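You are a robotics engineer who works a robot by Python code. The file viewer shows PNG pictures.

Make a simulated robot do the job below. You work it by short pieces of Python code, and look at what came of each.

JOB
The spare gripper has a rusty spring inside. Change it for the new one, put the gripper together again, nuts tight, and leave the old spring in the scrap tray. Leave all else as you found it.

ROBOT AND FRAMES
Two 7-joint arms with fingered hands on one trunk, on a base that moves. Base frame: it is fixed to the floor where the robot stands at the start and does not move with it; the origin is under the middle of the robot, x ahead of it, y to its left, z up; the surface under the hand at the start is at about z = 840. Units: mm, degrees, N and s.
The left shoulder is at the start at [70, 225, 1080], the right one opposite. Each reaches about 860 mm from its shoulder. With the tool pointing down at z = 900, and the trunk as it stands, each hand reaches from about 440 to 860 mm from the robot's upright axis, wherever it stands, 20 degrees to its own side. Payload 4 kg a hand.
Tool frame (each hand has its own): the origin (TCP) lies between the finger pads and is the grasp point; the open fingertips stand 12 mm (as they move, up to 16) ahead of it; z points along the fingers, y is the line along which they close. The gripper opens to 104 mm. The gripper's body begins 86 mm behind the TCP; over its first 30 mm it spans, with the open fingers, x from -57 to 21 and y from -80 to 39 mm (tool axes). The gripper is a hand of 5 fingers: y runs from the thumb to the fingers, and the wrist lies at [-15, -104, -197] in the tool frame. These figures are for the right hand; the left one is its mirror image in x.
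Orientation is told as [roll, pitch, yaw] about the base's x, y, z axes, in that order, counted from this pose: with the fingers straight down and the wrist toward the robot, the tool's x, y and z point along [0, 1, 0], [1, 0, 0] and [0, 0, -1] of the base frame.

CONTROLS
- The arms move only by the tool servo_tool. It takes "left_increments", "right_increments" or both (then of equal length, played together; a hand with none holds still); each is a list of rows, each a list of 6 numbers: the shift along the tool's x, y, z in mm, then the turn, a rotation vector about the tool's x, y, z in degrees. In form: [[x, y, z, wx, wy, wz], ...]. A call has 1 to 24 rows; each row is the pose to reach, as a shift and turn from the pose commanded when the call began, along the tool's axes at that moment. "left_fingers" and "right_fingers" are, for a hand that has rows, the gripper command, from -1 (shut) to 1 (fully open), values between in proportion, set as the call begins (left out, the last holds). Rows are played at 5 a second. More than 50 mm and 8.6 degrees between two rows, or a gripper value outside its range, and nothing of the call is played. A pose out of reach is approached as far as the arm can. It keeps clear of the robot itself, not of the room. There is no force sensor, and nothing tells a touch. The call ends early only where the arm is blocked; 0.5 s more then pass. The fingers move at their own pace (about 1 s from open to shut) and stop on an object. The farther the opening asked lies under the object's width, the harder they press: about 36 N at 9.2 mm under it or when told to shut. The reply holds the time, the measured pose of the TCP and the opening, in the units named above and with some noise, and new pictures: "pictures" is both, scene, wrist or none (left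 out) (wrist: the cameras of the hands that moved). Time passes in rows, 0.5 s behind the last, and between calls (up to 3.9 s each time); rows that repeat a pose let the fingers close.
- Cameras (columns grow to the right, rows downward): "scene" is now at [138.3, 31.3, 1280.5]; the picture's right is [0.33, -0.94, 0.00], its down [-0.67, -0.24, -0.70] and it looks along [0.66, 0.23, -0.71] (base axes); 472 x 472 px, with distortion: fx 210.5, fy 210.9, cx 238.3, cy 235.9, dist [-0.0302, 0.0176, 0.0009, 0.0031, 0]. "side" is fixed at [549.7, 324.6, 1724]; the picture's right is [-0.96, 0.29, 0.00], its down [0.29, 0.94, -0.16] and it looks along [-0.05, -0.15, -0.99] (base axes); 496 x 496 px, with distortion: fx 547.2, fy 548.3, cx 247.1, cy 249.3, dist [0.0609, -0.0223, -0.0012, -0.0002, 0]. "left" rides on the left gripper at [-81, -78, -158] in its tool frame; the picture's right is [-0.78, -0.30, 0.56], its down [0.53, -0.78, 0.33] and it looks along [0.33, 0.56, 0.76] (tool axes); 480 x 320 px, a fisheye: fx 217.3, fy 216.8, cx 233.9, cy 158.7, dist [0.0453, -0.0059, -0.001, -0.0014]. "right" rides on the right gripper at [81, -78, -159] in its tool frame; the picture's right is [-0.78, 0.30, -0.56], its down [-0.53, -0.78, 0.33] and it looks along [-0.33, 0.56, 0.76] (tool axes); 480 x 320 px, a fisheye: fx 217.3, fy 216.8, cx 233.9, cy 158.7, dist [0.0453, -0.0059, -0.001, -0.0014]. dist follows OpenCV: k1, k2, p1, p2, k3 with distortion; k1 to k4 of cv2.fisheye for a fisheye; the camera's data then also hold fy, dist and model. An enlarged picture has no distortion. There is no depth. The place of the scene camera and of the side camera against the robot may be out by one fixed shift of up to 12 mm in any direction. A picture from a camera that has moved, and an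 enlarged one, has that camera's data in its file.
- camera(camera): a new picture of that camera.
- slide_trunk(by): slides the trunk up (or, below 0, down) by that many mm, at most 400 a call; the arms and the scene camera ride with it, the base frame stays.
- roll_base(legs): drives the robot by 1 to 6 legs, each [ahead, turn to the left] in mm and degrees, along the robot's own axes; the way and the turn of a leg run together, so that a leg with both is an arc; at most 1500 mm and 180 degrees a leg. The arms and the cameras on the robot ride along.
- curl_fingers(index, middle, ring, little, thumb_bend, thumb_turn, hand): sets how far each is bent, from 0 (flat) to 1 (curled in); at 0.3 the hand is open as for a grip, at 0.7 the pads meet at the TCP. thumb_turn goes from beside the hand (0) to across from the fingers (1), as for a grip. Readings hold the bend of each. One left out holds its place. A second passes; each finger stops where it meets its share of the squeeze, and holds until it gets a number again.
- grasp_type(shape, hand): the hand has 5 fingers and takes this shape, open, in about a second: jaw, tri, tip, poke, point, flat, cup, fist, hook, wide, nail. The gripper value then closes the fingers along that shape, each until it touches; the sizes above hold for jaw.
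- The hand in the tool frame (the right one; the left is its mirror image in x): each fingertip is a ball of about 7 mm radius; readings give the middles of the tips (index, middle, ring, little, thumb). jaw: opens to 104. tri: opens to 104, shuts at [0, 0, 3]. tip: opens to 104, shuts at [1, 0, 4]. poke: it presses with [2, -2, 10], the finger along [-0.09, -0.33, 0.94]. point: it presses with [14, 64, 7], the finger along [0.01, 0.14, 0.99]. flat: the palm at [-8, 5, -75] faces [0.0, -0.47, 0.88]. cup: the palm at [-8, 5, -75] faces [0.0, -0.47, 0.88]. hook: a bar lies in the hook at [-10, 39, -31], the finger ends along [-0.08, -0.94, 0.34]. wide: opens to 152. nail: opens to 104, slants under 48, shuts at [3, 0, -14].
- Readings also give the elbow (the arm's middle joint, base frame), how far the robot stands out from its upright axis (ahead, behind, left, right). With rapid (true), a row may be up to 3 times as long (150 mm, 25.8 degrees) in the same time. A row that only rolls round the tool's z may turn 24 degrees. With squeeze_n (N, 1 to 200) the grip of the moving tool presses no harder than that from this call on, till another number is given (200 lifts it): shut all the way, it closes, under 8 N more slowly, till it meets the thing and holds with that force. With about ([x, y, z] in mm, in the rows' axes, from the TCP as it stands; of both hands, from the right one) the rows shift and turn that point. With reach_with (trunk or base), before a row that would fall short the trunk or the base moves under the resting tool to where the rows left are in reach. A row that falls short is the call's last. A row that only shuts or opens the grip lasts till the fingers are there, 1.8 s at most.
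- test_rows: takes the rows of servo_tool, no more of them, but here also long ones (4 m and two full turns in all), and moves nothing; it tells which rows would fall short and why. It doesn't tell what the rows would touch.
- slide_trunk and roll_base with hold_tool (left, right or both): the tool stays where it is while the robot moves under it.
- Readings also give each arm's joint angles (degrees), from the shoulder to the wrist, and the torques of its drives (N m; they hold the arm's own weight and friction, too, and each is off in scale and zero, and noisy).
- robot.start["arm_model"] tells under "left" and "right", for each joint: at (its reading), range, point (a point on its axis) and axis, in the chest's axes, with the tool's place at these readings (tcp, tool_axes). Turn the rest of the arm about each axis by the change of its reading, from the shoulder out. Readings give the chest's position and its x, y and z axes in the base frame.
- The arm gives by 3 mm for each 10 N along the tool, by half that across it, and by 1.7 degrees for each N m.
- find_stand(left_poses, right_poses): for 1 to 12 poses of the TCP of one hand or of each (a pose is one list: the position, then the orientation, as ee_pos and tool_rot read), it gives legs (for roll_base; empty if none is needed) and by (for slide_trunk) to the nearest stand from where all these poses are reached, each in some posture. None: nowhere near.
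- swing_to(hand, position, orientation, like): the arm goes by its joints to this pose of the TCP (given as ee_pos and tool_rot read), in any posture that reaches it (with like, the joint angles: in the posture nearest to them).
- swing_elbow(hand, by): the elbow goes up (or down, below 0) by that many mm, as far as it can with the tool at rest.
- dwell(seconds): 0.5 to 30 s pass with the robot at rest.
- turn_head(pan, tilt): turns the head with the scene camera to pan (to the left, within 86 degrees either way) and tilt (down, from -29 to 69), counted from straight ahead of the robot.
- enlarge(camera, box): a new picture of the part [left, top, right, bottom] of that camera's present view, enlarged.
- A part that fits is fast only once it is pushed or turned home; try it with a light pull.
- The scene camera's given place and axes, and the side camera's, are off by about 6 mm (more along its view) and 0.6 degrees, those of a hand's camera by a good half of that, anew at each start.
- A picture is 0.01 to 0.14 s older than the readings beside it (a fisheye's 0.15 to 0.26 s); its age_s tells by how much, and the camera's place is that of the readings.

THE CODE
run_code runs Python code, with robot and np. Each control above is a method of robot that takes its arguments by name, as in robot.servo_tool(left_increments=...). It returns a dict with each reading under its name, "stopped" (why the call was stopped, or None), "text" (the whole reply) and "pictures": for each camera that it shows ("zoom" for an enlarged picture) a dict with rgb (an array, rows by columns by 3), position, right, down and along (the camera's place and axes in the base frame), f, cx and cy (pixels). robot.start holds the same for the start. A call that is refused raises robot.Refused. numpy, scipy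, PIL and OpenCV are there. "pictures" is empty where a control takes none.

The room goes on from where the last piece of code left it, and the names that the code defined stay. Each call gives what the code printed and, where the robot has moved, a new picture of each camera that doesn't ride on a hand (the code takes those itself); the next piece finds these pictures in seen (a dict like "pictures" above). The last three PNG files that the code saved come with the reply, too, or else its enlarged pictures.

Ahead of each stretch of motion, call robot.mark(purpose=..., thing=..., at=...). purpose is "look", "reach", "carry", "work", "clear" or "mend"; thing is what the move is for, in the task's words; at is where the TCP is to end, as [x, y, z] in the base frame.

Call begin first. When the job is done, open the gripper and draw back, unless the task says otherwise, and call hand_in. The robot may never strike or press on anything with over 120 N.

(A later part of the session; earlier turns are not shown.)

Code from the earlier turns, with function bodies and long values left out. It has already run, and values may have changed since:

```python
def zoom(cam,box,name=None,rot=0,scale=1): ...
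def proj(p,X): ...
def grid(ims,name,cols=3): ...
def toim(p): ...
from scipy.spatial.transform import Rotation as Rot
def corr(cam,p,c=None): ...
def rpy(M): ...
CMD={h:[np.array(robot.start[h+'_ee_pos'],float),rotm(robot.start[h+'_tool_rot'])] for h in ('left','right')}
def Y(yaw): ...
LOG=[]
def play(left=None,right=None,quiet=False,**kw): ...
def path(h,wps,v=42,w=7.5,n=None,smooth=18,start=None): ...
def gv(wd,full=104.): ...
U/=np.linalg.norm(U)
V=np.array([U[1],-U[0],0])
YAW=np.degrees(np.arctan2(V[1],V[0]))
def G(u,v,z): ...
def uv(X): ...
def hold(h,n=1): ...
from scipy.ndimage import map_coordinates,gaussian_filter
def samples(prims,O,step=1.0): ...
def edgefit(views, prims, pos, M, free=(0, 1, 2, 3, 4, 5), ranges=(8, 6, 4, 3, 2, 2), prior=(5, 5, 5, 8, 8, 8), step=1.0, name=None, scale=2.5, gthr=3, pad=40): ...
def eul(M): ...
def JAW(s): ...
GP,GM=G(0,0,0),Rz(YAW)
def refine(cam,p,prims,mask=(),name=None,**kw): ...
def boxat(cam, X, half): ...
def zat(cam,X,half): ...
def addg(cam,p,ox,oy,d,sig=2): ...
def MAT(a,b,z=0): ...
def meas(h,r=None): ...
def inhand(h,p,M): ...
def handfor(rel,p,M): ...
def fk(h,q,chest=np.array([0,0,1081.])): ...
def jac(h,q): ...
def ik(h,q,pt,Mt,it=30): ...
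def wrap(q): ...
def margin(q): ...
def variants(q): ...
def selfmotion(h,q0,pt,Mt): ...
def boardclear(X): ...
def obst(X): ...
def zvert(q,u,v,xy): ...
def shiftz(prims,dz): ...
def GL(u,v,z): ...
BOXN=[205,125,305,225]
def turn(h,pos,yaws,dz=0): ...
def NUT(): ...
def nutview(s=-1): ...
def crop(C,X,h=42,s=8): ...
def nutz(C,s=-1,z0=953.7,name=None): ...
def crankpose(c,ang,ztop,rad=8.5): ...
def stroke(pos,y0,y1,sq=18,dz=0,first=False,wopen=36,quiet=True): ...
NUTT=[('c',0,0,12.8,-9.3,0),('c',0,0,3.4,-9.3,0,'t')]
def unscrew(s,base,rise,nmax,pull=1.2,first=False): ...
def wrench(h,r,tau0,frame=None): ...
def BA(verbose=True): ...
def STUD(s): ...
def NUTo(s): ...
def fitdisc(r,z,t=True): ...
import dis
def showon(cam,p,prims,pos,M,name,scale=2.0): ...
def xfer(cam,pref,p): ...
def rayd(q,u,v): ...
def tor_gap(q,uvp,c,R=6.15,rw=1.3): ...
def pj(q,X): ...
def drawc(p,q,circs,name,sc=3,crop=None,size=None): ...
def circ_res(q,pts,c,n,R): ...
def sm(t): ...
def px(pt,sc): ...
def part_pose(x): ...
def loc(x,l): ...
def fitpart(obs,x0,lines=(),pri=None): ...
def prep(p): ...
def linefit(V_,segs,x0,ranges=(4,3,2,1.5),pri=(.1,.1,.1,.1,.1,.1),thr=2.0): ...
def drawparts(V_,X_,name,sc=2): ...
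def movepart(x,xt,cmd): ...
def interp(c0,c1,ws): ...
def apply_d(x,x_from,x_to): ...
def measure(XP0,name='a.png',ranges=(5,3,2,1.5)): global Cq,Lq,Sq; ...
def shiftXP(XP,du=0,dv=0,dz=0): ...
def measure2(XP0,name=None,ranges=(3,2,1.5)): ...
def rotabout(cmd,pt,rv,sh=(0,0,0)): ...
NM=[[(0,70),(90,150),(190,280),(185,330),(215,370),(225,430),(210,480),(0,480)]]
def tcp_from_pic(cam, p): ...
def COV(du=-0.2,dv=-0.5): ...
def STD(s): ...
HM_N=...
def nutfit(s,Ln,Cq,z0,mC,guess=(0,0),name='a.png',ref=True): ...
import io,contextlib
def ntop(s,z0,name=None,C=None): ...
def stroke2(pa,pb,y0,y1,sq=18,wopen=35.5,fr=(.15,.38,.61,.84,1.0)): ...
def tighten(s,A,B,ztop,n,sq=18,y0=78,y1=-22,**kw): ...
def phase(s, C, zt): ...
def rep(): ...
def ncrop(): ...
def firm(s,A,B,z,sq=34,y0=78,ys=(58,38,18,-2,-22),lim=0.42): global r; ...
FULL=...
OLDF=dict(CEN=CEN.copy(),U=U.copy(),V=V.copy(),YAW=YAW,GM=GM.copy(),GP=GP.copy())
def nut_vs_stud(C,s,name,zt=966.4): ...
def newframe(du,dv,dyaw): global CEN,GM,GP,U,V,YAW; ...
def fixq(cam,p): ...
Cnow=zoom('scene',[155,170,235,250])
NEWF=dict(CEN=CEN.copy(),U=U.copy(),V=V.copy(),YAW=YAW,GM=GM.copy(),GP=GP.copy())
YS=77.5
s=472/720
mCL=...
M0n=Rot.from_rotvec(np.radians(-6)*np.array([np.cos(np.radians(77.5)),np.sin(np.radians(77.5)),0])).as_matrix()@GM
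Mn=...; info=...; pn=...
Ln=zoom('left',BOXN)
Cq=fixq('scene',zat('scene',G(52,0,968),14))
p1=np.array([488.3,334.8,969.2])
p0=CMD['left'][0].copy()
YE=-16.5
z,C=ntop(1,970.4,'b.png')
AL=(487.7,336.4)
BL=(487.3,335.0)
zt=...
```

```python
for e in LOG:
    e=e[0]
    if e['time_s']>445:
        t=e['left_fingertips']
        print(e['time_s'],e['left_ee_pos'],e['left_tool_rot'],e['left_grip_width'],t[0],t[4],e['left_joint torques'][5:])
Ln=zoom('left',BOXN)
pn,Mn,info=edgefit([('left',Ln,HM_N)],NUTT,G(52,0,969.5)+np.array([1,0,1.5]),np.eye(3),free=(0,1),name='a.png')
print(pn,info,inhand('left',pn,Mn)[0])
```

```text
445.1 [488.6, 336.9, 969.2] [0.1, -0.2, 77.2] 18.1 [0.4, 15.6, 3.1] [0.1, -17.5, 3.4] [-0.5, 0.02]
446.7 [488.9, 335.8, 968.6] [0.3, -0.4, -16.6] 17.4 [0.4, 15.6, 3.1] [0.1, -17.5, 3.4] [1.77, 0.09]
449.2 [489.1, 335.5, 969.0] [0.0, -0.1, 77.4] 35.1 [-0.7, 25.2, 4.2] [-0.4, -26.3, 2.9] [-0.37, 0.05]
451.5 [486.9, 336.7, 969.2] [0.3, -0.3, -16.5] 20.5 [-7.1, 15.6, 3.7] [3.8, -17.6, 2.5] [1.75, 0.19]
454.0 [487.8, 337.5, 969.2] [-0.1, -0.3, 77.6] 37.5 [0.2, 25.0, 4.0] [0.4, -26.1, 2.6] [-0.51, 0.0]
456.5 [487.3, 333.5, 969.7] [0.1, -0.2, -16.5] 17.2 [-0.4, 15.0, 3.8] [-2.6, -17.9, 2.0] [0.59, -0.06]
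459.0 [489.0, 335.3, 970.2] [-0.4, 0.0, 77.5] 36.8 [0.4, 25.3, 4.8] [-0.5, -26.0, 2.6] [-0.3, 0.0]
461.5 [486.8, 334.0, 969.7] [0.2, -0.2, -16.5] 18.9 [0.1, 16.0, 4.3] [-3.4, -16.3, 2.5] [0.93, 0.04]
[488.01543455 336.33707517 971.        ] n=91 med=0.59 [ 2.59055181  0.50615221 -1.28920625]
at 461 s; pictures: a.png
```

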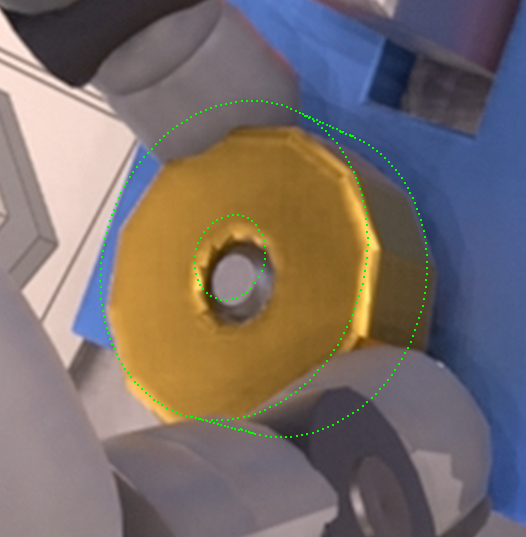

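```python
AL=(487.6,336.6); BL=(487.8,335.5)
allims=[]
for i in range(10):
    zt,ims,r=tighten(1,AL,BL,zt,1,y0=YS,y1=YE); allims+=ims
    t=r['left_fingertips']
    if r['left_grip_width']<14 or abs(t[0][0]-t[4][0])>12 or r['stopped'] or zt<966.95: break
grid([im.resize((360,360)) for im in allims],'a.png',cols=5)
```

```text
0 t 466.3 pos [487.1, 336.0, 968.5] yaw -16.6 w 18.1 [0.1, 16.3, 3.7] [0.0, -18.3, 2.3] tau7 0.08 nut top 969.14 None
0 t 471.4 pos [487.8, 334.4, 968.6] yaw -16.6 w 18.0 [-0.1, 14.8, 3.7] [0.0, -19.1, 3.0] tau7 0.02 nut top 968.94 None
0 t 476.4 pos [487.4, 334.7, 968.2] yaw -16.6 w 17.4 [-0.7, 15.6, 4.2] [0.2, -18.2, 3.0] tau7 0.09 nut top 968.72 None
0 t 481.2 pos [487.3, 336.0, 967.9] yaw -16.7 w 21.6 [0.0, 15.9, 3.2] [-0.9, -17.6, 2.4] tau7 0.01 nut top 968.39 None
0 t 485.7 pos [488.0, 338.2, 967.8] yaw -16.5 w 20.6 [-3.9, 15.7, 4.0] [-1.7, -17.9, 2.2] tau7 0.15 nut top 968.28 None
0 t 490.3 pos [488.7, 337.3, 968.5] yaw -16.6 w 15.2 [-7.4, 14.1, 5.3] [-3.9, -18.2, 3.0] tau7 -0.01 nut top 967.91 None
0 t 495.7 pos [487.8, 334.9, 967.4] yaw -16.3 w 18.6 [-0.1, 15.9, 4.6] [0.1, -17.7, 3.0] tau7 0.14 nut top 967.63 None
0 t 501.4 pos [488.3, 335.1, 967.6] yaw -16.6 w 18.7 [0.1, 16.1, 4.0] [-1.8, -18.7, 2.9] tau7 0.08 nut top 967.21 None
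0 t 506.5 pos [487.5, 338.0, 966.6] yaw -16.7 w 20.8 [-2.5, 15.9, 3.9] [0.5, -17.8, 2.4] tau7 0.06 nut top 967.05 None
0 t 511.5 pos [489.0, 334.8, 966.5] yaw -16.4 w 20.3 [-0.5, 16.1, 4.2] [-0.8, -18.1, 2.9] tau7 0.07 nut top 966.69 None
at 511 s; pictures: scene, side, a.png
```

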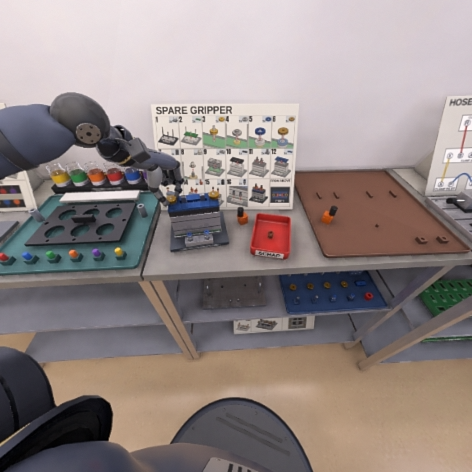

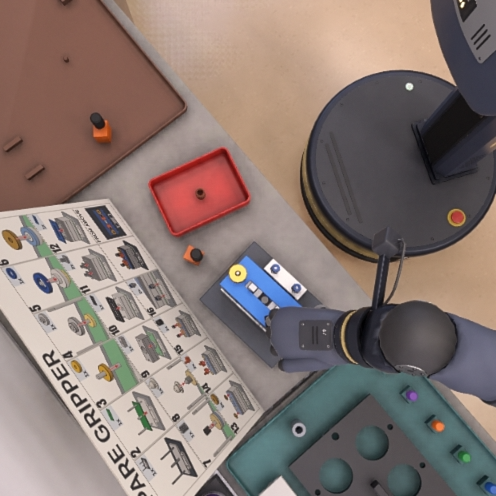

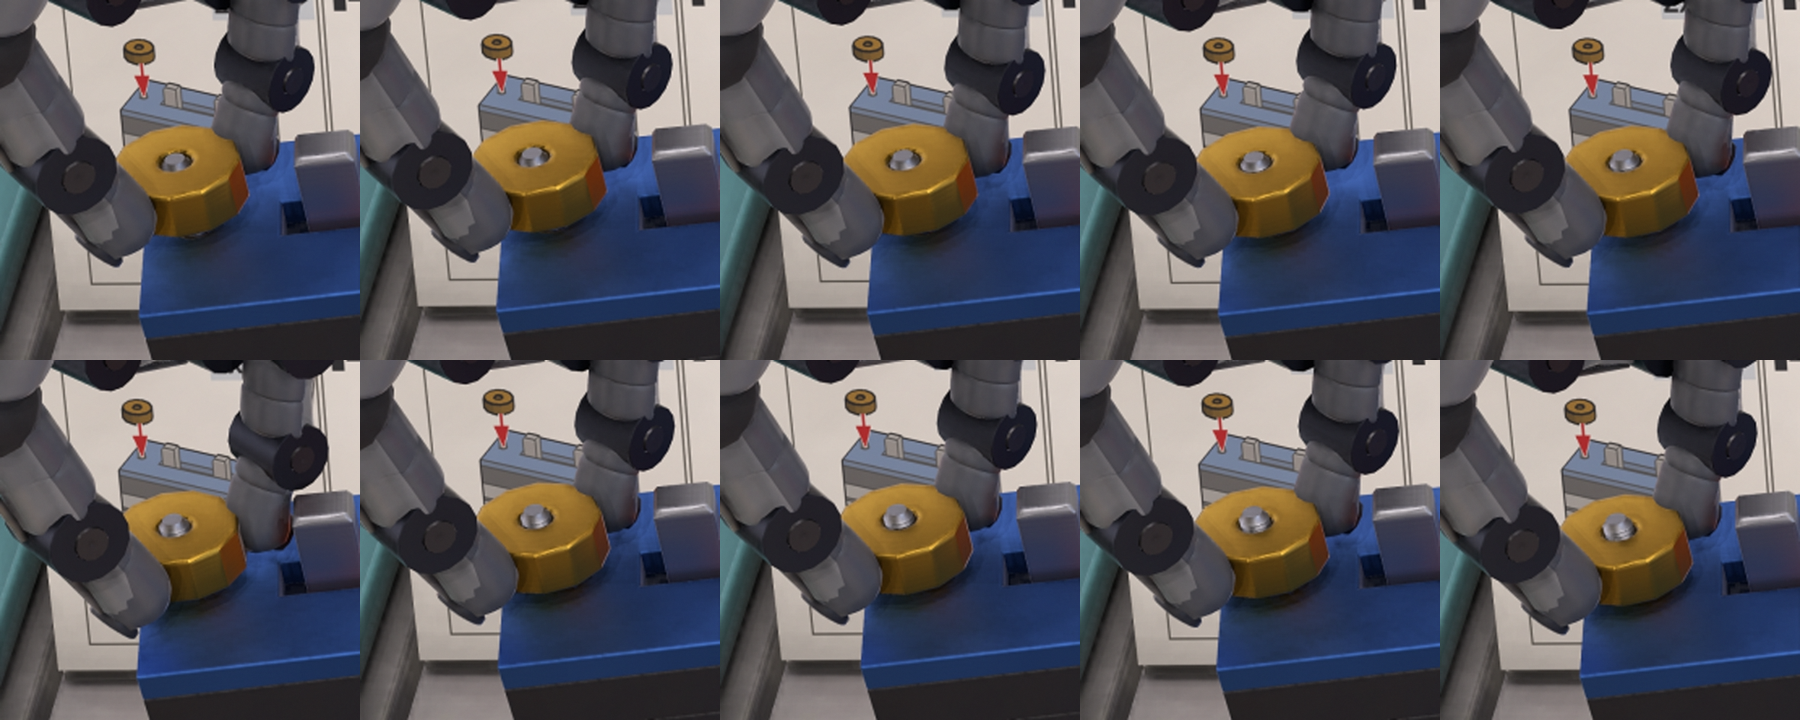

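```python
zt,ims0,r=tighten(1,AL,BL,zt,1,sq=24,y0=YS,y1=YE)
def nutphase(Ln):
    # phase (deg, mod 30) of the nut's corners in the hand picture, and its middle
    im=Ln['rgb'].astype(float); m=(im[...,0]>1.25*im[...,2]+25)&(im[...,1]>1.1*im[...,2]+10)
    return m
def firm(s,A,B,z,sq=34,y0=77.5,ys=(58,39,20,2,-16.5),first=True):
    global r
    pa=np.r_[A,z+0.3]; pb=np.r_[B,z]; ims=[]
    if first:
        pc=CMD['left'][0].copy(); yc=rpy(CMD['left'][1])[2]
        play(hold('left',1)+[(pc+(pa-pc)*f,Y(yc+(y0-yc)*f)) for f in (.15,.38,.61,.84,1.0)],left_fingers=gv(35.5),quiet=True)
        r=play(hold('left',1),left_fingers=-1,squeeze_n=sq,quiet=True); rep(); ims=[ncrop()]
    for yy in ys:
        pp=pa+(pb-pa)*(y0-yy)/94
        r=play(left=[(pp,Y(yy+7)),(pp,Y(yy+0.5)),(pp,Y(yy))],quiet=True); rep(); ims.append(ncrop())
        t=r['left_fingertips']; dp=np.array(r['left_ee_pos'])-pp
        if abs(r['left_joint torques'][6])>0.3 or max(abs(t[0][0]),abs(t[4][0]))>4.4 or np.hypot(*dp[:2])>4.5 or r['stopped']: break
    return ims
ims=firm(1,AL,BL,zt,sq=32,ys=(58,39,20))
grid([ims0[0].resize((400,400))]+ims,'a.png',cols=5)
```

```text
0 t 516.6 pos [486.9, 337.6, 966.1] yaw -16.4 w 19.3 [0.5, 15.7, 3.2] [-1.2, -16.5, 3.2] tau7 0.03 nut top 966.56 None
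t 520.4 pos [486.6, 337.6, 966.0] rot [0.1, 0.2, 77.2] w 22.3 [-0.9, 16.6, 2.9] [-0.6, -16.9, 1.6] tau [12.49, -4.2, 6.52, -2.1, -0.63, -0.51, 0.02] None
t 521.4 pos [486.1, 336.1, 966.4] rot [0.2, 0.2, 58.0] w 19.3 [0.1, 16.8, 2.8] [-2.3, -16.0, 2.3] tau [12.18, -4.77, 7.05, -2.28, -1.2, 0.08, 0.02] None
t 522.2 pos [486.2, 336.2, 966.4] rot [0.0, -0.2, 38.9] w 19.4 [0.1, 16.8, 2.8] [-0.8, -16.5, 1.4] tau [11.62, -6.23, 7.73, -2.71, -1.38, 0.63, 0.12] None
t 523.1 pos [486.4, 335.8, 966.4] rot [0.2, -0.3, 19.8] w 19.0 [0.1, 16.8, 2.8] [1.7, -16.5, 2.4] tau [9.72, -6.54, 7.98, -2.59, -1.04, 0.99, 0.08] None
at 523 s; pictures: scene, side, a.png
```

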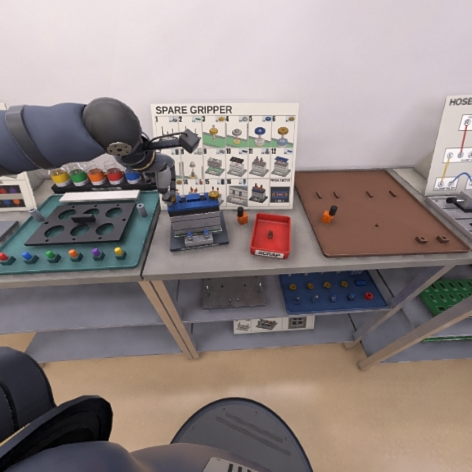

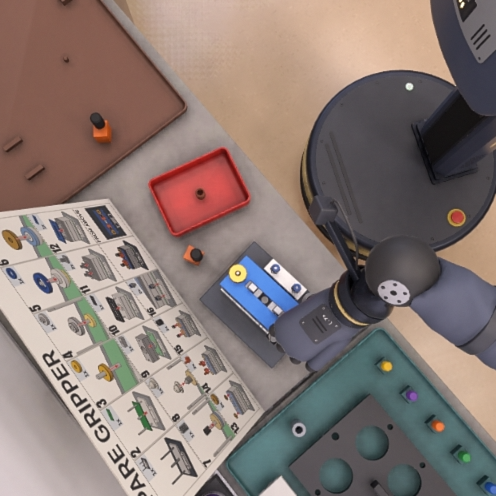

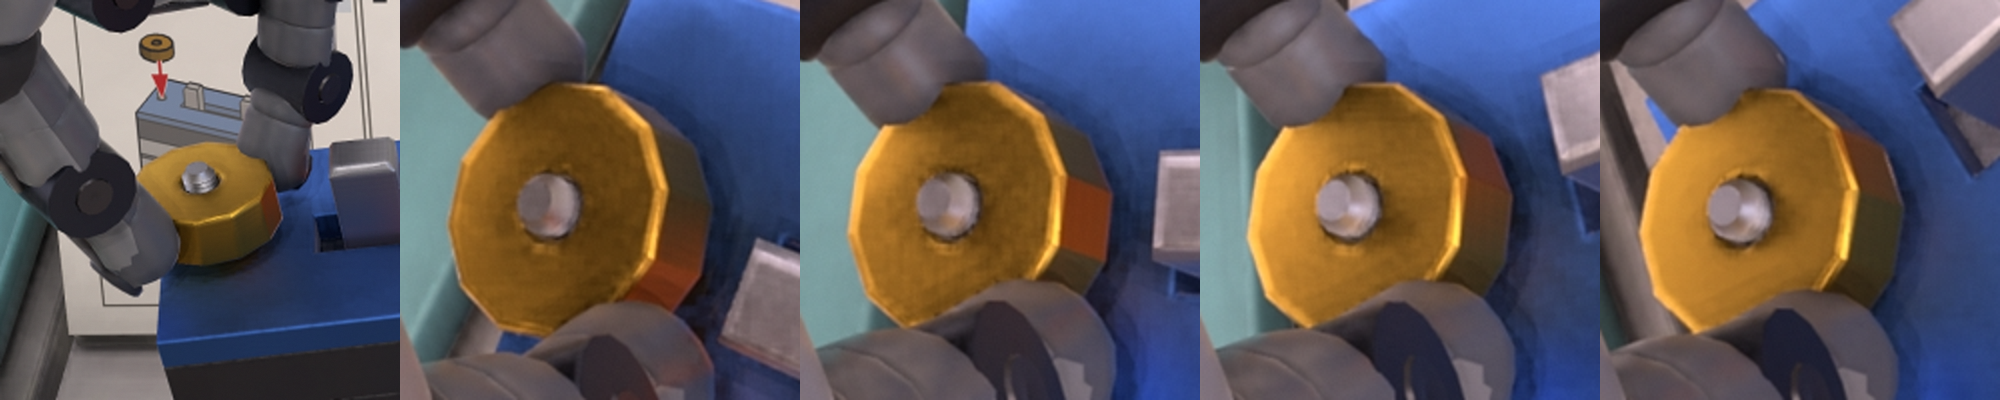

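```python
ims=firm(1,AL,BL,zt,ys=(2,-16.5),first=False)
z1,C1_=ntop(1,966.3); print(z1)
grid(ims+[toim(C1_).resize((400,400))],'a.png',cols=3)
```

```text
t 527.5 pos [486.2, 336.6, 966.4] rot [0.4, -0.1, 2.1] w 19.0 [0.1, 16.8, 2.8] [-0.6, -16.0, 2.2] tau [8.81, -6.93, 7.95, -1.66, -0.59, 1.36, 0.04] None
t 528.6 pos [486.3, 336.5, 966.3] rot [0.3, -0.2, -16.7] w 19.0 [0.1, 16.8, 2.8] [-0.6, -16.0, 2.2] tau [8.76, -7.83, 8.33, -0.65, 0.17, 1.83, 0.09] None
966.28
at 529 s; pictures: scene, side, a.png
```

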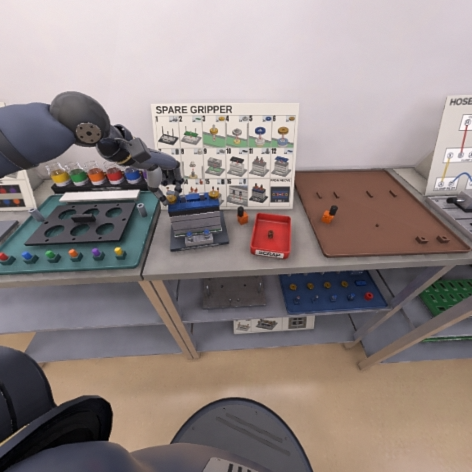

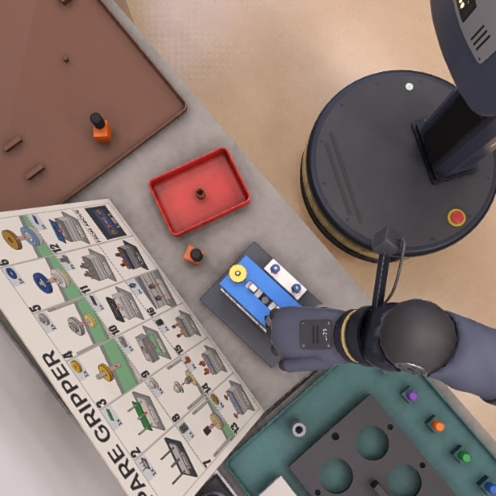

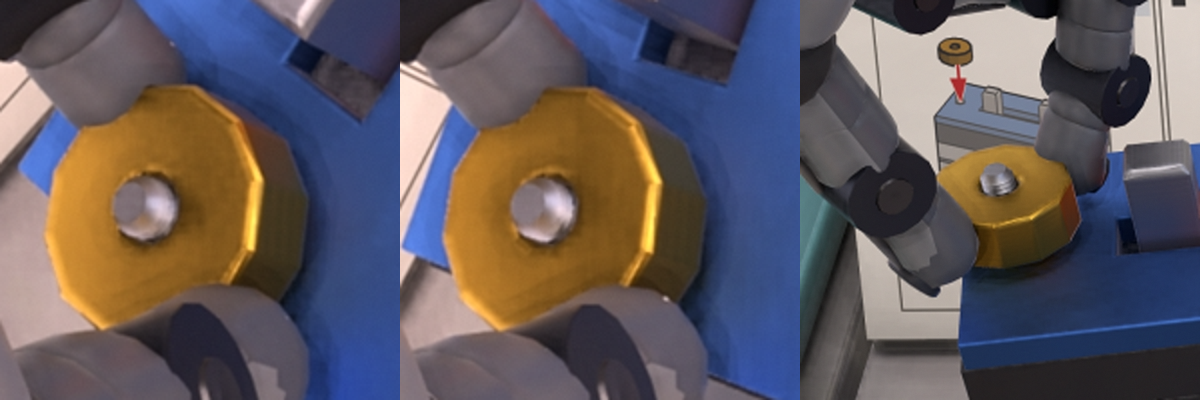

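```python
def protr(C,s,F,name=None,mk=()):
    keep={k:globals()[k] for k in F}; globals().update(F)
    C=dict(C); C.pop('_q',None); C['_q']=dict(corr('scene',C))
    with contextlib.redirect_stdout(io.StringIO()):
        refine('scene',C,FULL[1:-3],free=(0,1,2),prior=(1,)*6)
    q=C['_q']
    p_,M_,i1=edgefit([('scene',C,mk)],[('c',0,0,12.6,-9.3,0)],G(s*52,0,966.6),GM,free=(1,2),ranges=(4,3,2))
    # stud tip: upper silhouette along the axis
    im=C['rgb'].astype(float); blue=gaussian_filter(im[...,2]-0.5*im[...,0],0.6)
    zs=np.arange(966,976,0.02); P_=np.array([pj(q,p_*[1,1,0]+[0,0,z]) for z in zs])
    v=sum(map_coordinates(blue,[P_[:,1],P_[:,0]+o*C['f']/530*0.5],order=3) for o in (-1,0,1))/3
    hi=np.median(v[(zs>969)&(zs<970.5)]); lo=np.median(v[(zs>972.6)&(zs<974)])
    i=np.where((v>(hi+lo)/2)&(zs<972.6))[0].max()
    globals().update(keep)
    return round(p_[2],2),round(zs[i],2),round(zs[i]-p_[2],2)
for k in ('C1','C6','C11','C13','C16'):
    print(k,protr(globals()[k],-1,OLDF),protr(globals()[k],1,OLDF))
for box in ([150,170,230,250],[155,170,235,250],[152,172,228,248]):
    Cn=zoom('scene',box)
    q=corr('scene',Cn); c=pj(q,G(52,0,966.5)); w=0.45*Cn['f']*12.8/550
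    mk=[[(0,0),(c[0]-w,0),(c[0]-w,472),(0,472)],[(c[0]+w*1.2,0),(472,0),(472,c[1]),(c[0]+w*1.2,c[1])]]
    print('now',protr(Cn,-1,NEWF),protr(Cn,1,NEWF,mk=mk))
print('Cnow',protr(Cnow,-1,NEWF))
```

```text
C1 (np.float64(966.82), np.float64(971.78), np.float64(4.96)) (np.float64(966.82), np.float64(971.68), np.float64(4.86))
C6 (np.float64(966.84), np.float64(971.84), np.float64(5.0)) (np.float64(966.88), np.float64(971.72), np.float64(4.84))
C11 (np.float64(966.81), np.float64(971.76), np.float64(4.95)) (np.float64(966.82), np.float64(971.66), np.float64(4.84))
C13 (np.float64(966.83), np.float64(971.74), np.float64(4.91)) (np.float64(966.84), np.float64(971.64), np.float64(4.8))
C16 (np.float64(966.86), np.float64(971.7), np.float64(4.84)) (np.float64(966.84), np.float64(971.66), np.float64(4.82))
Traceback (most recent call last):
  File "code172", line 5, in protr
    refine('scene',C,FULL[1:-3],free=(0,1,2),prior=(1,)*6)
    ~~~~~~^^^^^^^^^^^^^^^^^^^^^^^^^^^^^^^^^^^^^^^^^^^^^^^^
  File "code21", line 95, in refine
    pos,M,info=edgefit([(cam,p,mask)],pr,c,GM,name=name,**{'prior':(.5,.5,.5,.1,.1,.1),**kw})
               ~~~~~~~^^^^^^^^^^^^^^^^^^^^^^^^^^^^^^^^^^^^^^^^^^^^^^^^^^^^^^^^^^^^^^^^^^^^^^^
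  File "code21", line 51, in edgefit
    X,Tn=samples(prims,M.T@(q['position']-pos),step)
         ~~~~~~~^^^^^^^^^^^^^^^^^^^^^^^^^^^^^^^^^^^^
  File "code21", line 27, in samples
    for L in box(*p[1:7]):
             ~~~^^^^^^^^^
TypeError: 'list' object is not callable
at 529 s; pictures: 961_zoom.png
```

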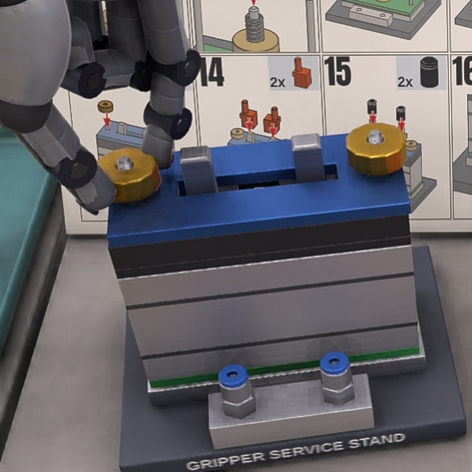

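```python
import gc,types
fs=[o for o in gc.get_objects() if isinstance(o,types.FunctionType) and o.__name__=='box']
print(fs)
if not fs:
    buf=io.StringIO()
    dis.dis(samples,file=buf); t=buf.getvalue(); i=t.find('(box'); print(t[i-200:i+3500])
print(YAW)
```

```text
[]
R
                LOAD_CONST               5 ('b')
                COMPARE_OP              88 (bool(==))
                POP_JUMP_IF_FALSE       55 (to L7)

  27            LOAD_GLOBAL              1 (box + NULL)
                LOAD_FAST                4 (p)
                LOAD_CONST               6 (1)
                LOAD_CONST               7 (7)
                BINARY_SLICE
                CALL_FUNCTION_EX         0
                GET_ITER
        L3:     FOR_ITER                38 (to L6)
                STORE_FAST               5 (L)

  28            LOAD_GLOBAL              3 (zip + NULL)
                LOAD_FAST                5 (L)
                LOAD_CONST               0 (None)
                LOAD_CONST               2 (-1)
                BINARY_SLICE
                LOAD_FAST                5 (L)
                LOAD_CONST               6 (1)
                LOAD_CONST               0 (None)
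                BINARY_SLICE
                CALL                     2
                GET_ITER
        L4:     FOR_ITER                13 (to L5)
                UNPACK_SEQUENCE          2
                STORE_FAST_STORE_FAST  103 (a, b)
                LOAD_FAST                3 (seg)
                PUSH_NULL
                LOAD_FAST_LOAD_FAST    103 (a, b)
                CALL                     2
                POP_TOP
                JUMP_BACKWARD           15 (to L4)
        L5:     END_FOR
                POP_TOP
                JUMP_BACKWARD           40 (to L3)

  27    L6:     END_FOR
                POP_TOP
                JUMP_BACKWARD           79 (to L1)

  30    L7:     LOAD_FAST                4 (p)
                LOAD_CONST               0 (None)
                LOAD_CONST               8 (6)
                BINARY_SLICE
                UNPACK_SEQUENCE          6
                STORE_FAST_STORE_FAST  137 (_, cx)
                STORE_FAST_STORE_FAST  171 (cy, r)
                STORE_FAST_STORE_FAST  205 (z0, z1)
                LOAD_GLOBAL              5 (max + NULL)
                LOAD_CONST               9 (12)
                LOAD_GLOBAL              7 (int + NULL)
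                LOAD_CONST              10 (2)
                LOAD_GLOBAL              8 (np)
                LOAD_ATTR               10 (pi)
                BINARY_OP                5 (*)
                LOAD_FAST               11 (r)
                BINARY_OP                5 (*)
                LOAD_DEREF               2 (step)
                BINARY_OP               11 (/)
                CALL                     1
                CALL                     2
                STORE_FAST              14 (n)
                LOAD_GLOBAL              8 (np)
                LOAD_ATTR               13 (arange + NULL|self)
                LOAD_FAST               14 (n)
                CALL                     1
                LOAD_CONST              10 (2)
                BINARY_OP                5 (*)
                LOAD_GLOBAL              8 (np)
                LOAD_ATTR               10 (pi)
                BINARY_OP                5 (*)
                LOAD_FAST               14 (n)
                BINARY_OP               11 (/)
                STORE_FAST              15 (t)

  31            LOAD_FAST                4 (p)
                LOAD_CONST               2 (-1)
                BINARY_SUBSCR
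                LOAD_CONST              11 ('t')
                COMPARE_OP              88 (bool(==))
                POP_JUMP_IF_FALSE        3 (to L8)
                LOAD_FAST               13 (z1)
                BUILD_TUPLE              1
                JUMP_FORWARD             2 (to L9)
        L8:     LOAD_FAST_LOAD_FAST    205 (z0
30.505854293648586
at 529 s; pictures: none, as the robot has not moved
```

```python
def box(x0,x1,y0,y1,z0,z1):
    c=[(x0,y0),(x1,y0),(x1,y1),(x0,y1),(x0,y0)]
    L=[np.array([(x,y,z) for x,y in c],float) for z in (z0,z1)]
    L+=[np.array([(x,y,z0),(x,y,z1)],float) for x,y in c[:4]]
    return L
globals().update(NEWF)
for bx in ([150,170,230,250],[155,170,235,250],[152,172,228,248]):
    Cn=zoom('scene',bx)
    q=corr('scene',Cn); c=pj(q,G(52,0,966.5)); w=0.45*Cn['f']*12.8/550
    mk=[[(0,0),(c[0]-w,0),(c[0]-w,472),(0,472)],[(c[0]+w*1.2,0),(472,0),(472,c[1]),(c[0]+w*1.2,c[1])]]
    print('now',protr(Cn,-1,NEWF),protr(Cn,1,NEWF,mk=mk))
print('Cnow',protr(Cnow,-1,NEWF))
grid([toim(fixq('scene',zat('scene',G(52,0,962),10))),toim(fixq('scene',zat('scene',G(-52,0,962),10)))],'a.png',cols=2)
```

```text
now (np.float64(967.02), np.float64(972.16), np.float64(5.14)) (np.float64(966.96), np.float64(971.94), np.float64(4.98))
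now (np.float64(966.56), np.float64(971.72), np.float64(5.16)) (np.float64(966.67), np.float64(971.6), np.float64(4.93))
now (np.float64(966.93), np.float64(972.1), np.float64(5.17)) (np.float64(967.05), np.float64(972.02), np.float64(4.97))
Cnow (np.float64(966.51), np.float64(971.46), np.float64(4.95))
at 529 s; pictures: a.png
```

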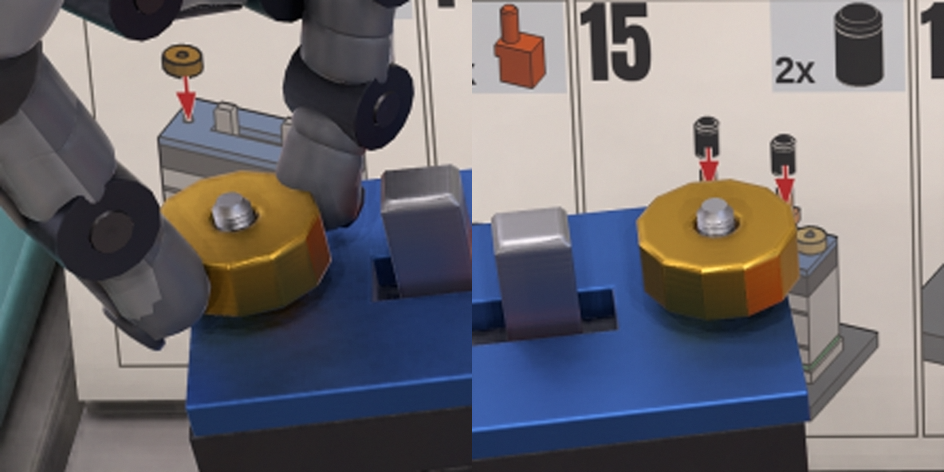

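```python
def firm2(A,B,z,sq,y0,ys,first=True):
    global r
    pa=np.r_[A,z+0.3]; pb=np.r_[B,z]; ims=[]
    if first:
        pc=CMD['left'][0].copy(); yc=rpy(CMD['left'][1])[2]; n=max(3,int(np.ceil(abs(y0-yc)/20)))
        play(hold('left',1)+[(pc+(pa-pc)*f,Y(yc+(y0-yc)*f)) for f in np.linspace(0,1,n+1)[1:]],left_fingers=gv(35.5),quiet=True)
        r=play(hold('left',2),left_fingers=-1,squeeze_n=sq,quiet=True); rep(); ims=[ncrop()]
    for yy in ys:
        pp=pa+(pb-pa)*(77.5-yy)/94
        r=play(left=[(pp,Y(yy+4)),(pp,Y(yy+0.3)),(pp,Y(yy))],quiet=True); rep(); ims.append(ncrop())
        t=r['left_fingertips']; dp=np.array(r['left_ee_pos'])-pp
        if abs(r['left_joint torques'][6])>0.3 or max(abs(t[0][0]),abs(t[4][0]))>3.8 or np.hypot(*dp[:2])>4.2 or r['stopped']: break
    return ims
ims=firm2((487.5,336.5),(487.5,335.6),966.3,32,73.5,(61,48.5,36))
grid(ims,'a.png',cols=4)
```

```text
t 532.8 pos [486.1, 336.4, 966.6] rot [0.0, 0.0, 73.4] w 19.4 [-1.0, 16.8, 2.4] [0.4, -16.7, 2.0] tau [12.99, -4.43, 6.46, -2.64, -1.05, -0.57, 0.03] None
t 533.9 pos [487.4, 336.0, 965.1] rot [0.0, -0.1, 61.0] w 19.0 [0.2, 17.3, 3.1] [-1.6, -16.8, 2.0] tau [12.69, -5.16, 7.52, -3.57, -1.58, -0.23, 0.07] None
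t 534.8 pos [487.2, 336.3, 964.9] rot [0.3, 0.0, 48.4] w 19.0 [0.2, 17.3, 3.1] [-1.6, -16.8, 2.0] tau [12.46, -5.44, 7.58, -3.25, -1.53, 0.17, 0.11] None
t 535.8 pos [487.2, 336.3, 965.8] rot [0.0, 0.0, 36.0] w 19.0 [0.2, 17.3, 3.1] [-1.9, -15.8, 1.0] tau [11.35, -6.6, 8.14, -2.86, -1.44, 0.79, 0.11] None
at 536 s; pictures: scene, side, a.png
```

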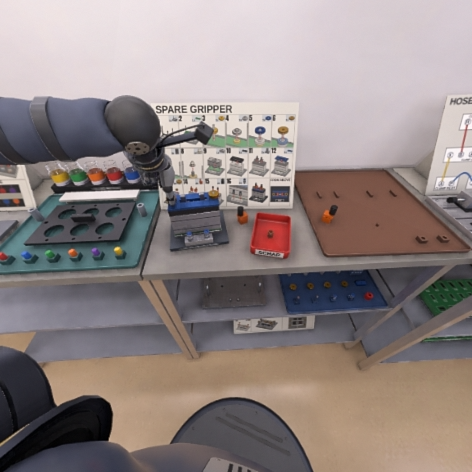

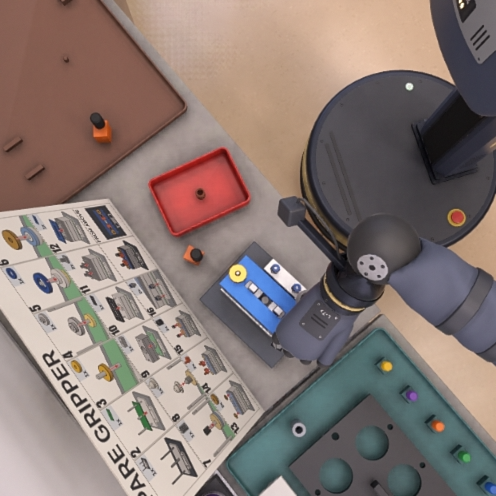

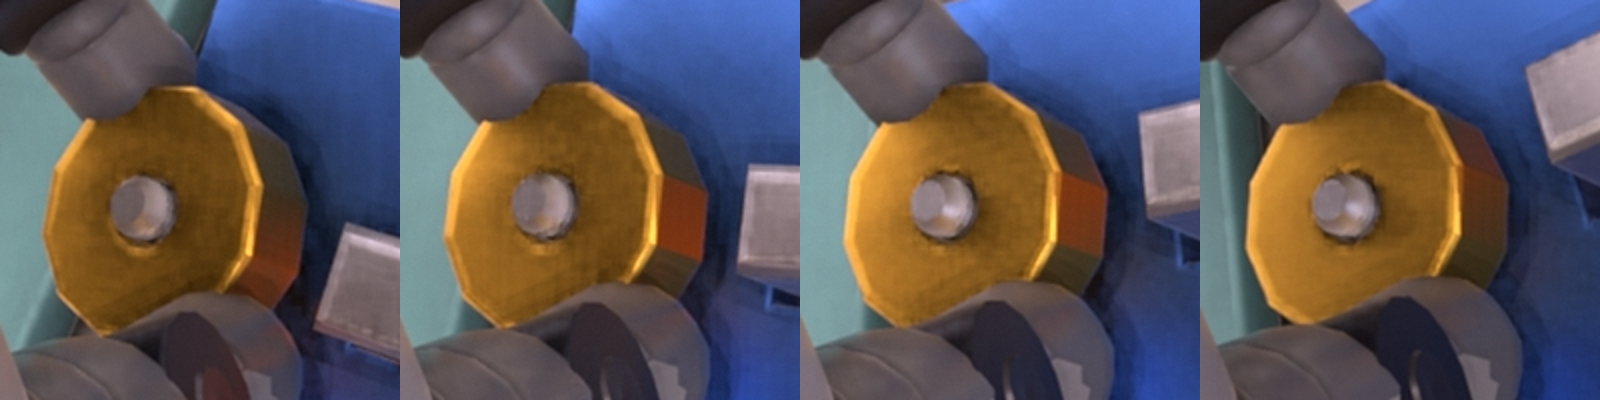

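```python
ims=firm2((487.5,336.5),(487.5,335.9),966.3,32,73.5,(25,14),first=False)
grid(ims,'a.png',cols=4)
```

```text
t 536.7 pos [487.4, 336.5, 965.8] rot [0.1, 0.0, 25.0] w 19.3 [0.2, 17.3, 3.1] [-1.9, -15.8, 1.0] tau [10.74, -6.2, 7.97, -2.64, -1.54, 0.77, -0.01] None
t 537.5 pos [487.4, 336.5, 965.7] rot [0.0, -0.1, 14.2] w 19.3 [0.2, 17.3, 3.1] [-1.9, -15.8, 1.0] tau [9.49, -6.93, 8.14, -2.23, -1.08, 1.27, 0.04] None
at 537 s; pictures: scene, side, a.png
```

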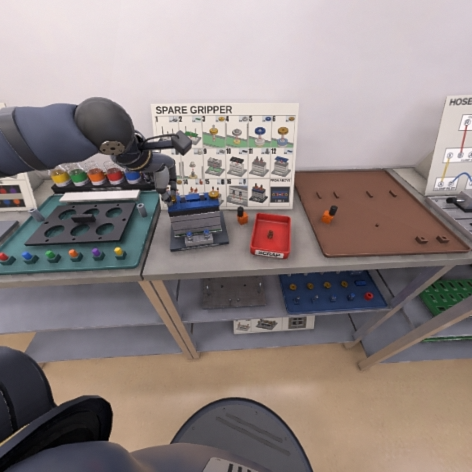

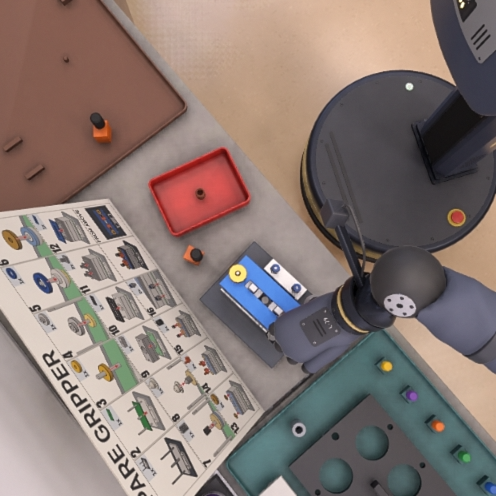

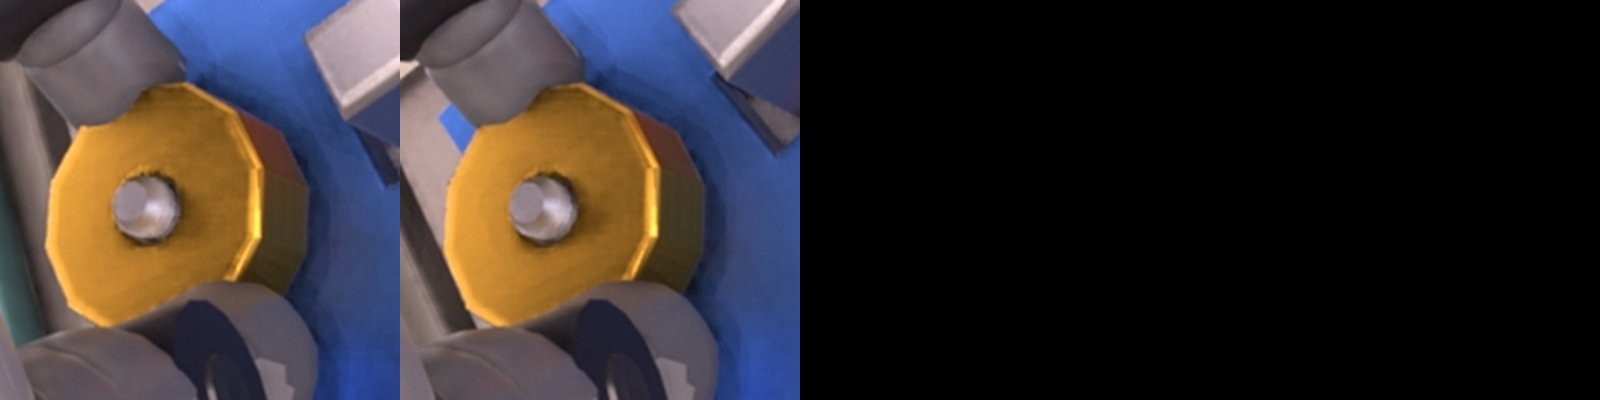

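```python
ims=firm2((487.5,336.5),(487.5,335.9),966.3,32,73.5,(3,-7,-16.5),first=False)
z1,C1_=ntop(1,966.2); print(z1)
grid(ims+[toim(C1_).resize((400,400))],'a.png',cols=4)
for bx in ([150,170,230,250],[155,170,235,250],[152,172,228,248]):
    Cn=zoom('scene',bx)
    q=corr('scene',Cn); c=pj(q,G(52,0,966.5)); w=0.45*Cn['f']*12.8/550
    mk=[[(0,0),(c[0]-w,0),(c[0]-w,472),(0,472)],[(c[0]+w*1.2,0),(472,0),(472,c[1]),(c[0]+w*1.2,c[1])]]
    print('now',protr(Cn,-1,NEWF),protr(Cn,1,NEWF,mk=mk))
```

```text
t 538.6 pos [487.4, 336.6, 965.7] rot [0.2, 0.1, 3.0] w 19.3 [0.2, 17.3, 3.1] [-1.9, -15.8, 1.0] tau [9.37, -8.11, 8.41, -2.26, -0.83, 1.55, -0.01] None
t 539.6 pos [487.4, 336.7, 965.7] rot [0.0, -0.4, -6.6] w 19.3 [0.2, 17.3, 3.1] [-1.9, -15.8, 1.0] tau [9.03, -7.32, 8.44, -0.9, -0.34, 1.53, -0.1] None
t 540.4 pos [487.6, 336.8, 965.7] rot [0.2, -0.2, -15.9] w 19.3 [0.2, 17.3, 3.1] [-1.9, -15.8, 1.0] tau [9.26, -7.58, 8.63, -0.76, -0.12, 1.83, -0.03] None
966.11
now (np.float64(966.47), np.float64(971.7), np.float64(5.23)) (np.float64(966.24), np.float64(971.42), np.float64(5.18))
now (np.float64(966.56), np.float64(971.8), np.float64(5.24)) (np.float64(966.52), np.float64(971.64), np.float64(5.12))
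now (np.float64(966.52), np.float64(971.7), np.float64(5.18)) (np.float64(966.16), np.float64(971.44), np.float64(5.28))
at 540 s; pictures: scene, side, a.png
```

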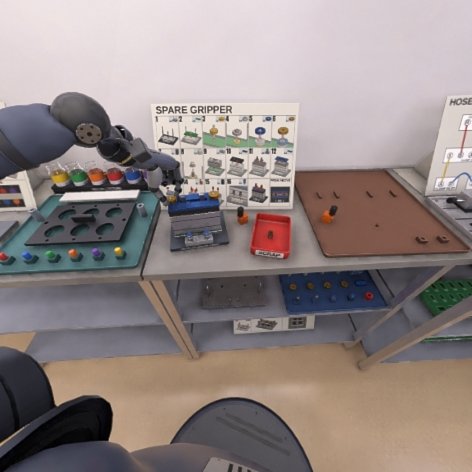

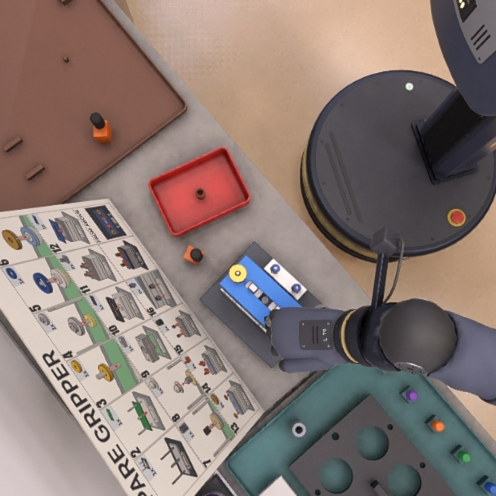

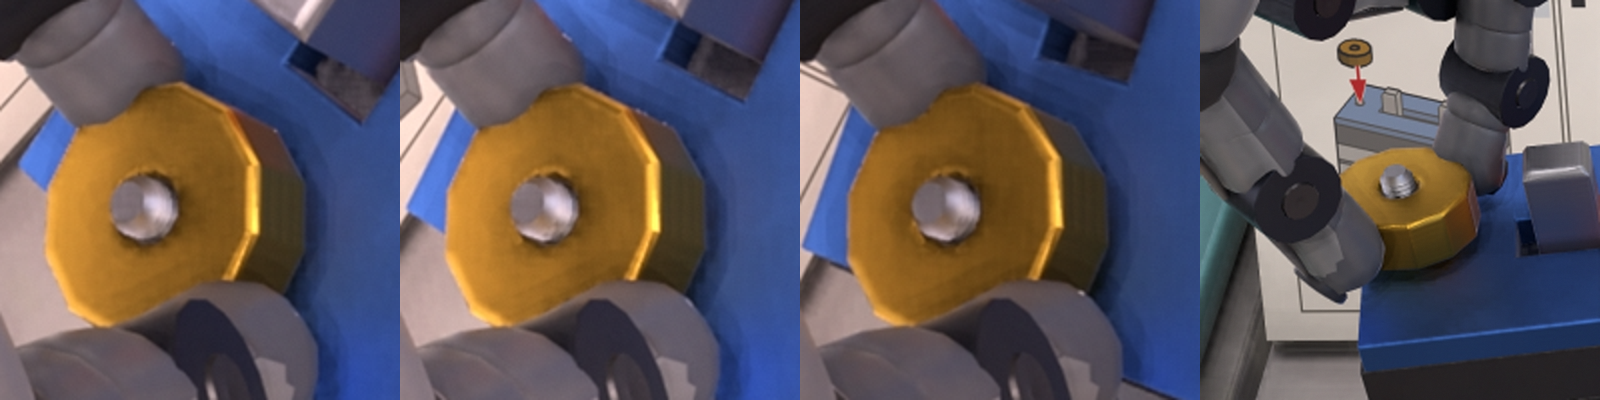

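```python
ims=firm2((487.7,336.4),(487.5,335.9),966.1,34,63,(51,40,29))
grid(ims,'a.png',cols=4)
```

```text
t 544.8 pos [488.1, 335.5, 966.5] rot [0.1, 0.0, 62.8] w 16.9 [-0.3, 16.9, 4.1] [0.2, -16.1, 1.7] tau [13.1, -3.85, 6.42, -2.72, -1.12, -0.73, 0.01] None
t 545.8 pos [486.6, 337.1, 966.6] rot [0.3, 0.1, 51.0] w 17.0 [-0.3, 16.9, 4.1] [-3.5, -16.2, 3.1] tau [12.3, -5.4, 7.51, -2.98, -1.32, -0.22, 0.07] None
t 546.7 pos [486.3, 337.4, 965.3] rot [0.1, 0.0, 40.3] w 17.9 [-0.3, 16.9, 4.1] [-7.0, -15.4, 2.2] tau [12.56, -6.0, 8.47, -2.81, -1.78, 0.74, 0.0] None
at 547 s; pictures: scene, side, a.png
```

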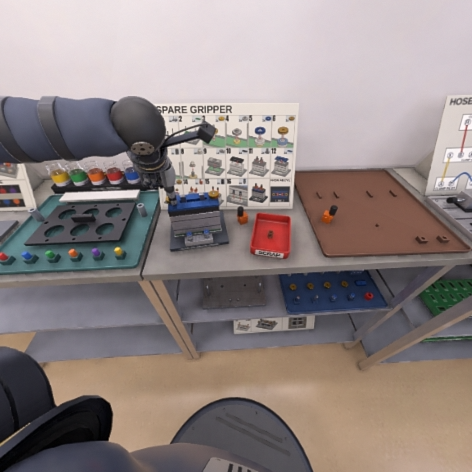

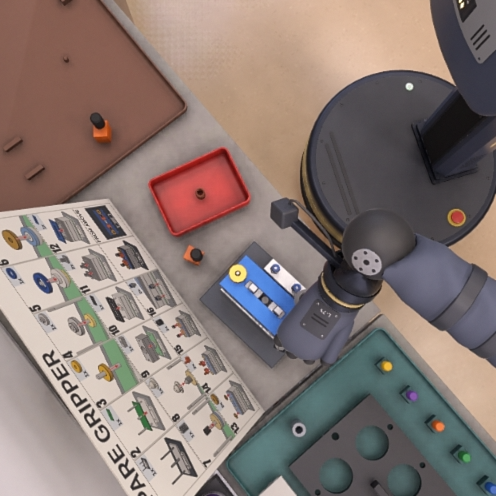

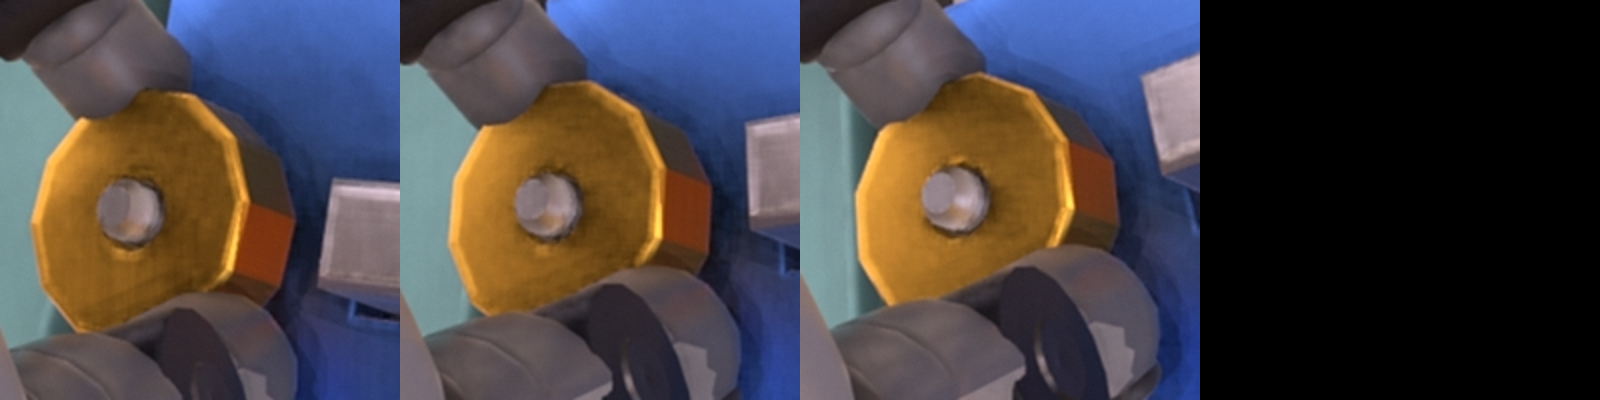

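```python
def sidephase(S,s,z=966.4):
    q=S['_q']; im=S['rgb'].astype(float); yel=gaussian_filter((im[...,0]+im[...,1])/2-im[...,2],0.7)
    th=np.radians(np.arange(0,360,2.)); rs=np.arange(10,15,0.02); R_=[]
    for t in th:
        P_=np.asarray(proj(q,G(s*52,0,z-0.5)+np.outer(rs,[np.cos(t),np.sin(t),0]))).reshape(-1,2)
        v=map_coordinates(yel,[P_[:,1],P_[:,0]],order=1); R_.append(rs[np.argmin(np.gradient(v))])
    R_=np.array(R_); A=np.c_[np.ones_like(th),np.cos(th),np.sin(th),np.cos(2*th),np.sin(2*th),np.cos(12*th),np.sin(12*th)]
    c=np.linalg.lstsq(A,R_,rcond=None)[0]
    return dict(R=round(c[0],2),centre=(G(s*52,0,z)[:2]+c[1:3]).round(2),amp=round(np.hypot(c[5],c[6]),2),flat=round((np.degrees(np.arctan2(c[6],c[5]))/12+15)%30,1))
Sn=fixq('side',zat('side',G(-52,0,966),14)); print(sidephase(Sn,-1))
PH_R0=sidephase(Sn,-1)
toim(Sn).save('a.png')
```

```text
{'R': np.float64(12.74), 'centre': array([539.49, 246.42]), 'amp': np.float64(0.18), 'flat': np.float64(28.0)}
at 547 s; pictures: a.png
```

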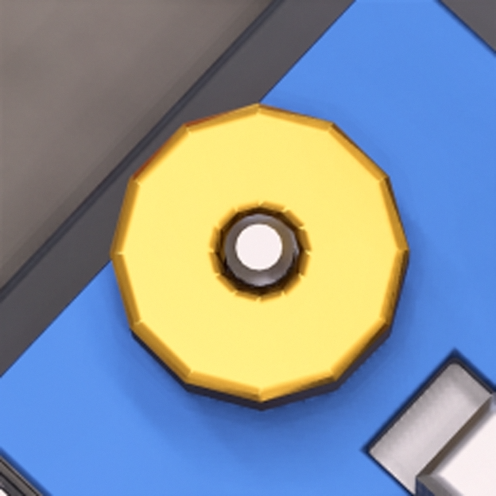

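```python
p0=CMD['left'][0].copy(); tg=np.array([540.4,246.7,966.7])
robot.mark(purpose='reach',thing='right nut',at=tg.tolist())
y_=rpy(CMD['left'][1])[2]
pl=hold('left',1)+path('left',[(p0+[0,0,14],y_),(p0+[4,-8,30],y_+3),(tg+[-4,8,30],57),(tg+[0,0,14],60),(tg,60)],v=30)+[(tg+[0,0,-0.2],Y(60))]
for p_,M_ in pl: print(p_.round(0),np.round(rpy(M_),1))
r=play(left=pl,left_fingers=gv(36))
Ln=zoom('left',BOXN)
pn,Mn,info=edgefit([('left',Ln,NM)],NUTT,G(-52,0,966.4)+[0.8,0,0.5],np.eye(3),free=(0,1),ranges=(14,10,8,6,4,3,2),name='a.png')
print(pn,info,inhand('left',pn,Mn)[0])
Sn=fixq('side',zat('side',G(52,0,966),14)); toim(Sn).save('b.png')
```

```text
[488. 336. 966.] [ 0.  0. 40.]
[488. 336. 974.] [ 0.  0. 40.]
[491. 330. 995.] [ 0.   0.  42.3]
[506. 304. 997.] [ 0.   0.  47.9]
[522. 279. 997.] [ 0.   0.  52.1]
[537. 253. 996.] [ 0.   0.  57.7]
[540. 247. 974.] [ 0.  0. 60.]
[540. 247. 967.] [ 0.  0. 60.]
[540. 247. 966.] [ 0.  0. 60.]
t=549.5 left pos [540.3 247.2 966.2] rot [0.2, 0.0, 59.7] dpos [-0.1  0.5 -0.3] drot [ 0.1  0.2 -0.3] w 35.9 stopped None
   tips [[-0.3, 25.3, 3.7], [8.9, -3.8, -48.0], [25.6, -6.3, -55.2], [35.8, -8.8, -62.0], [-0.9, -26.5, 2.3]] q [123.7, 38.2, -118.6, 105.9, 81.6, -96.3, 119.9] tau [14.98, -1.96, 6.34, -2.31, -0.72, -0.24, 0.03]
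[539.38353468 245.55391155 966.9       ] n=103 med=0.62 [-0.03678132 -1.88360751 -0.70013266]
at 550 s; pictures: scene, side, a.png, b.png
```

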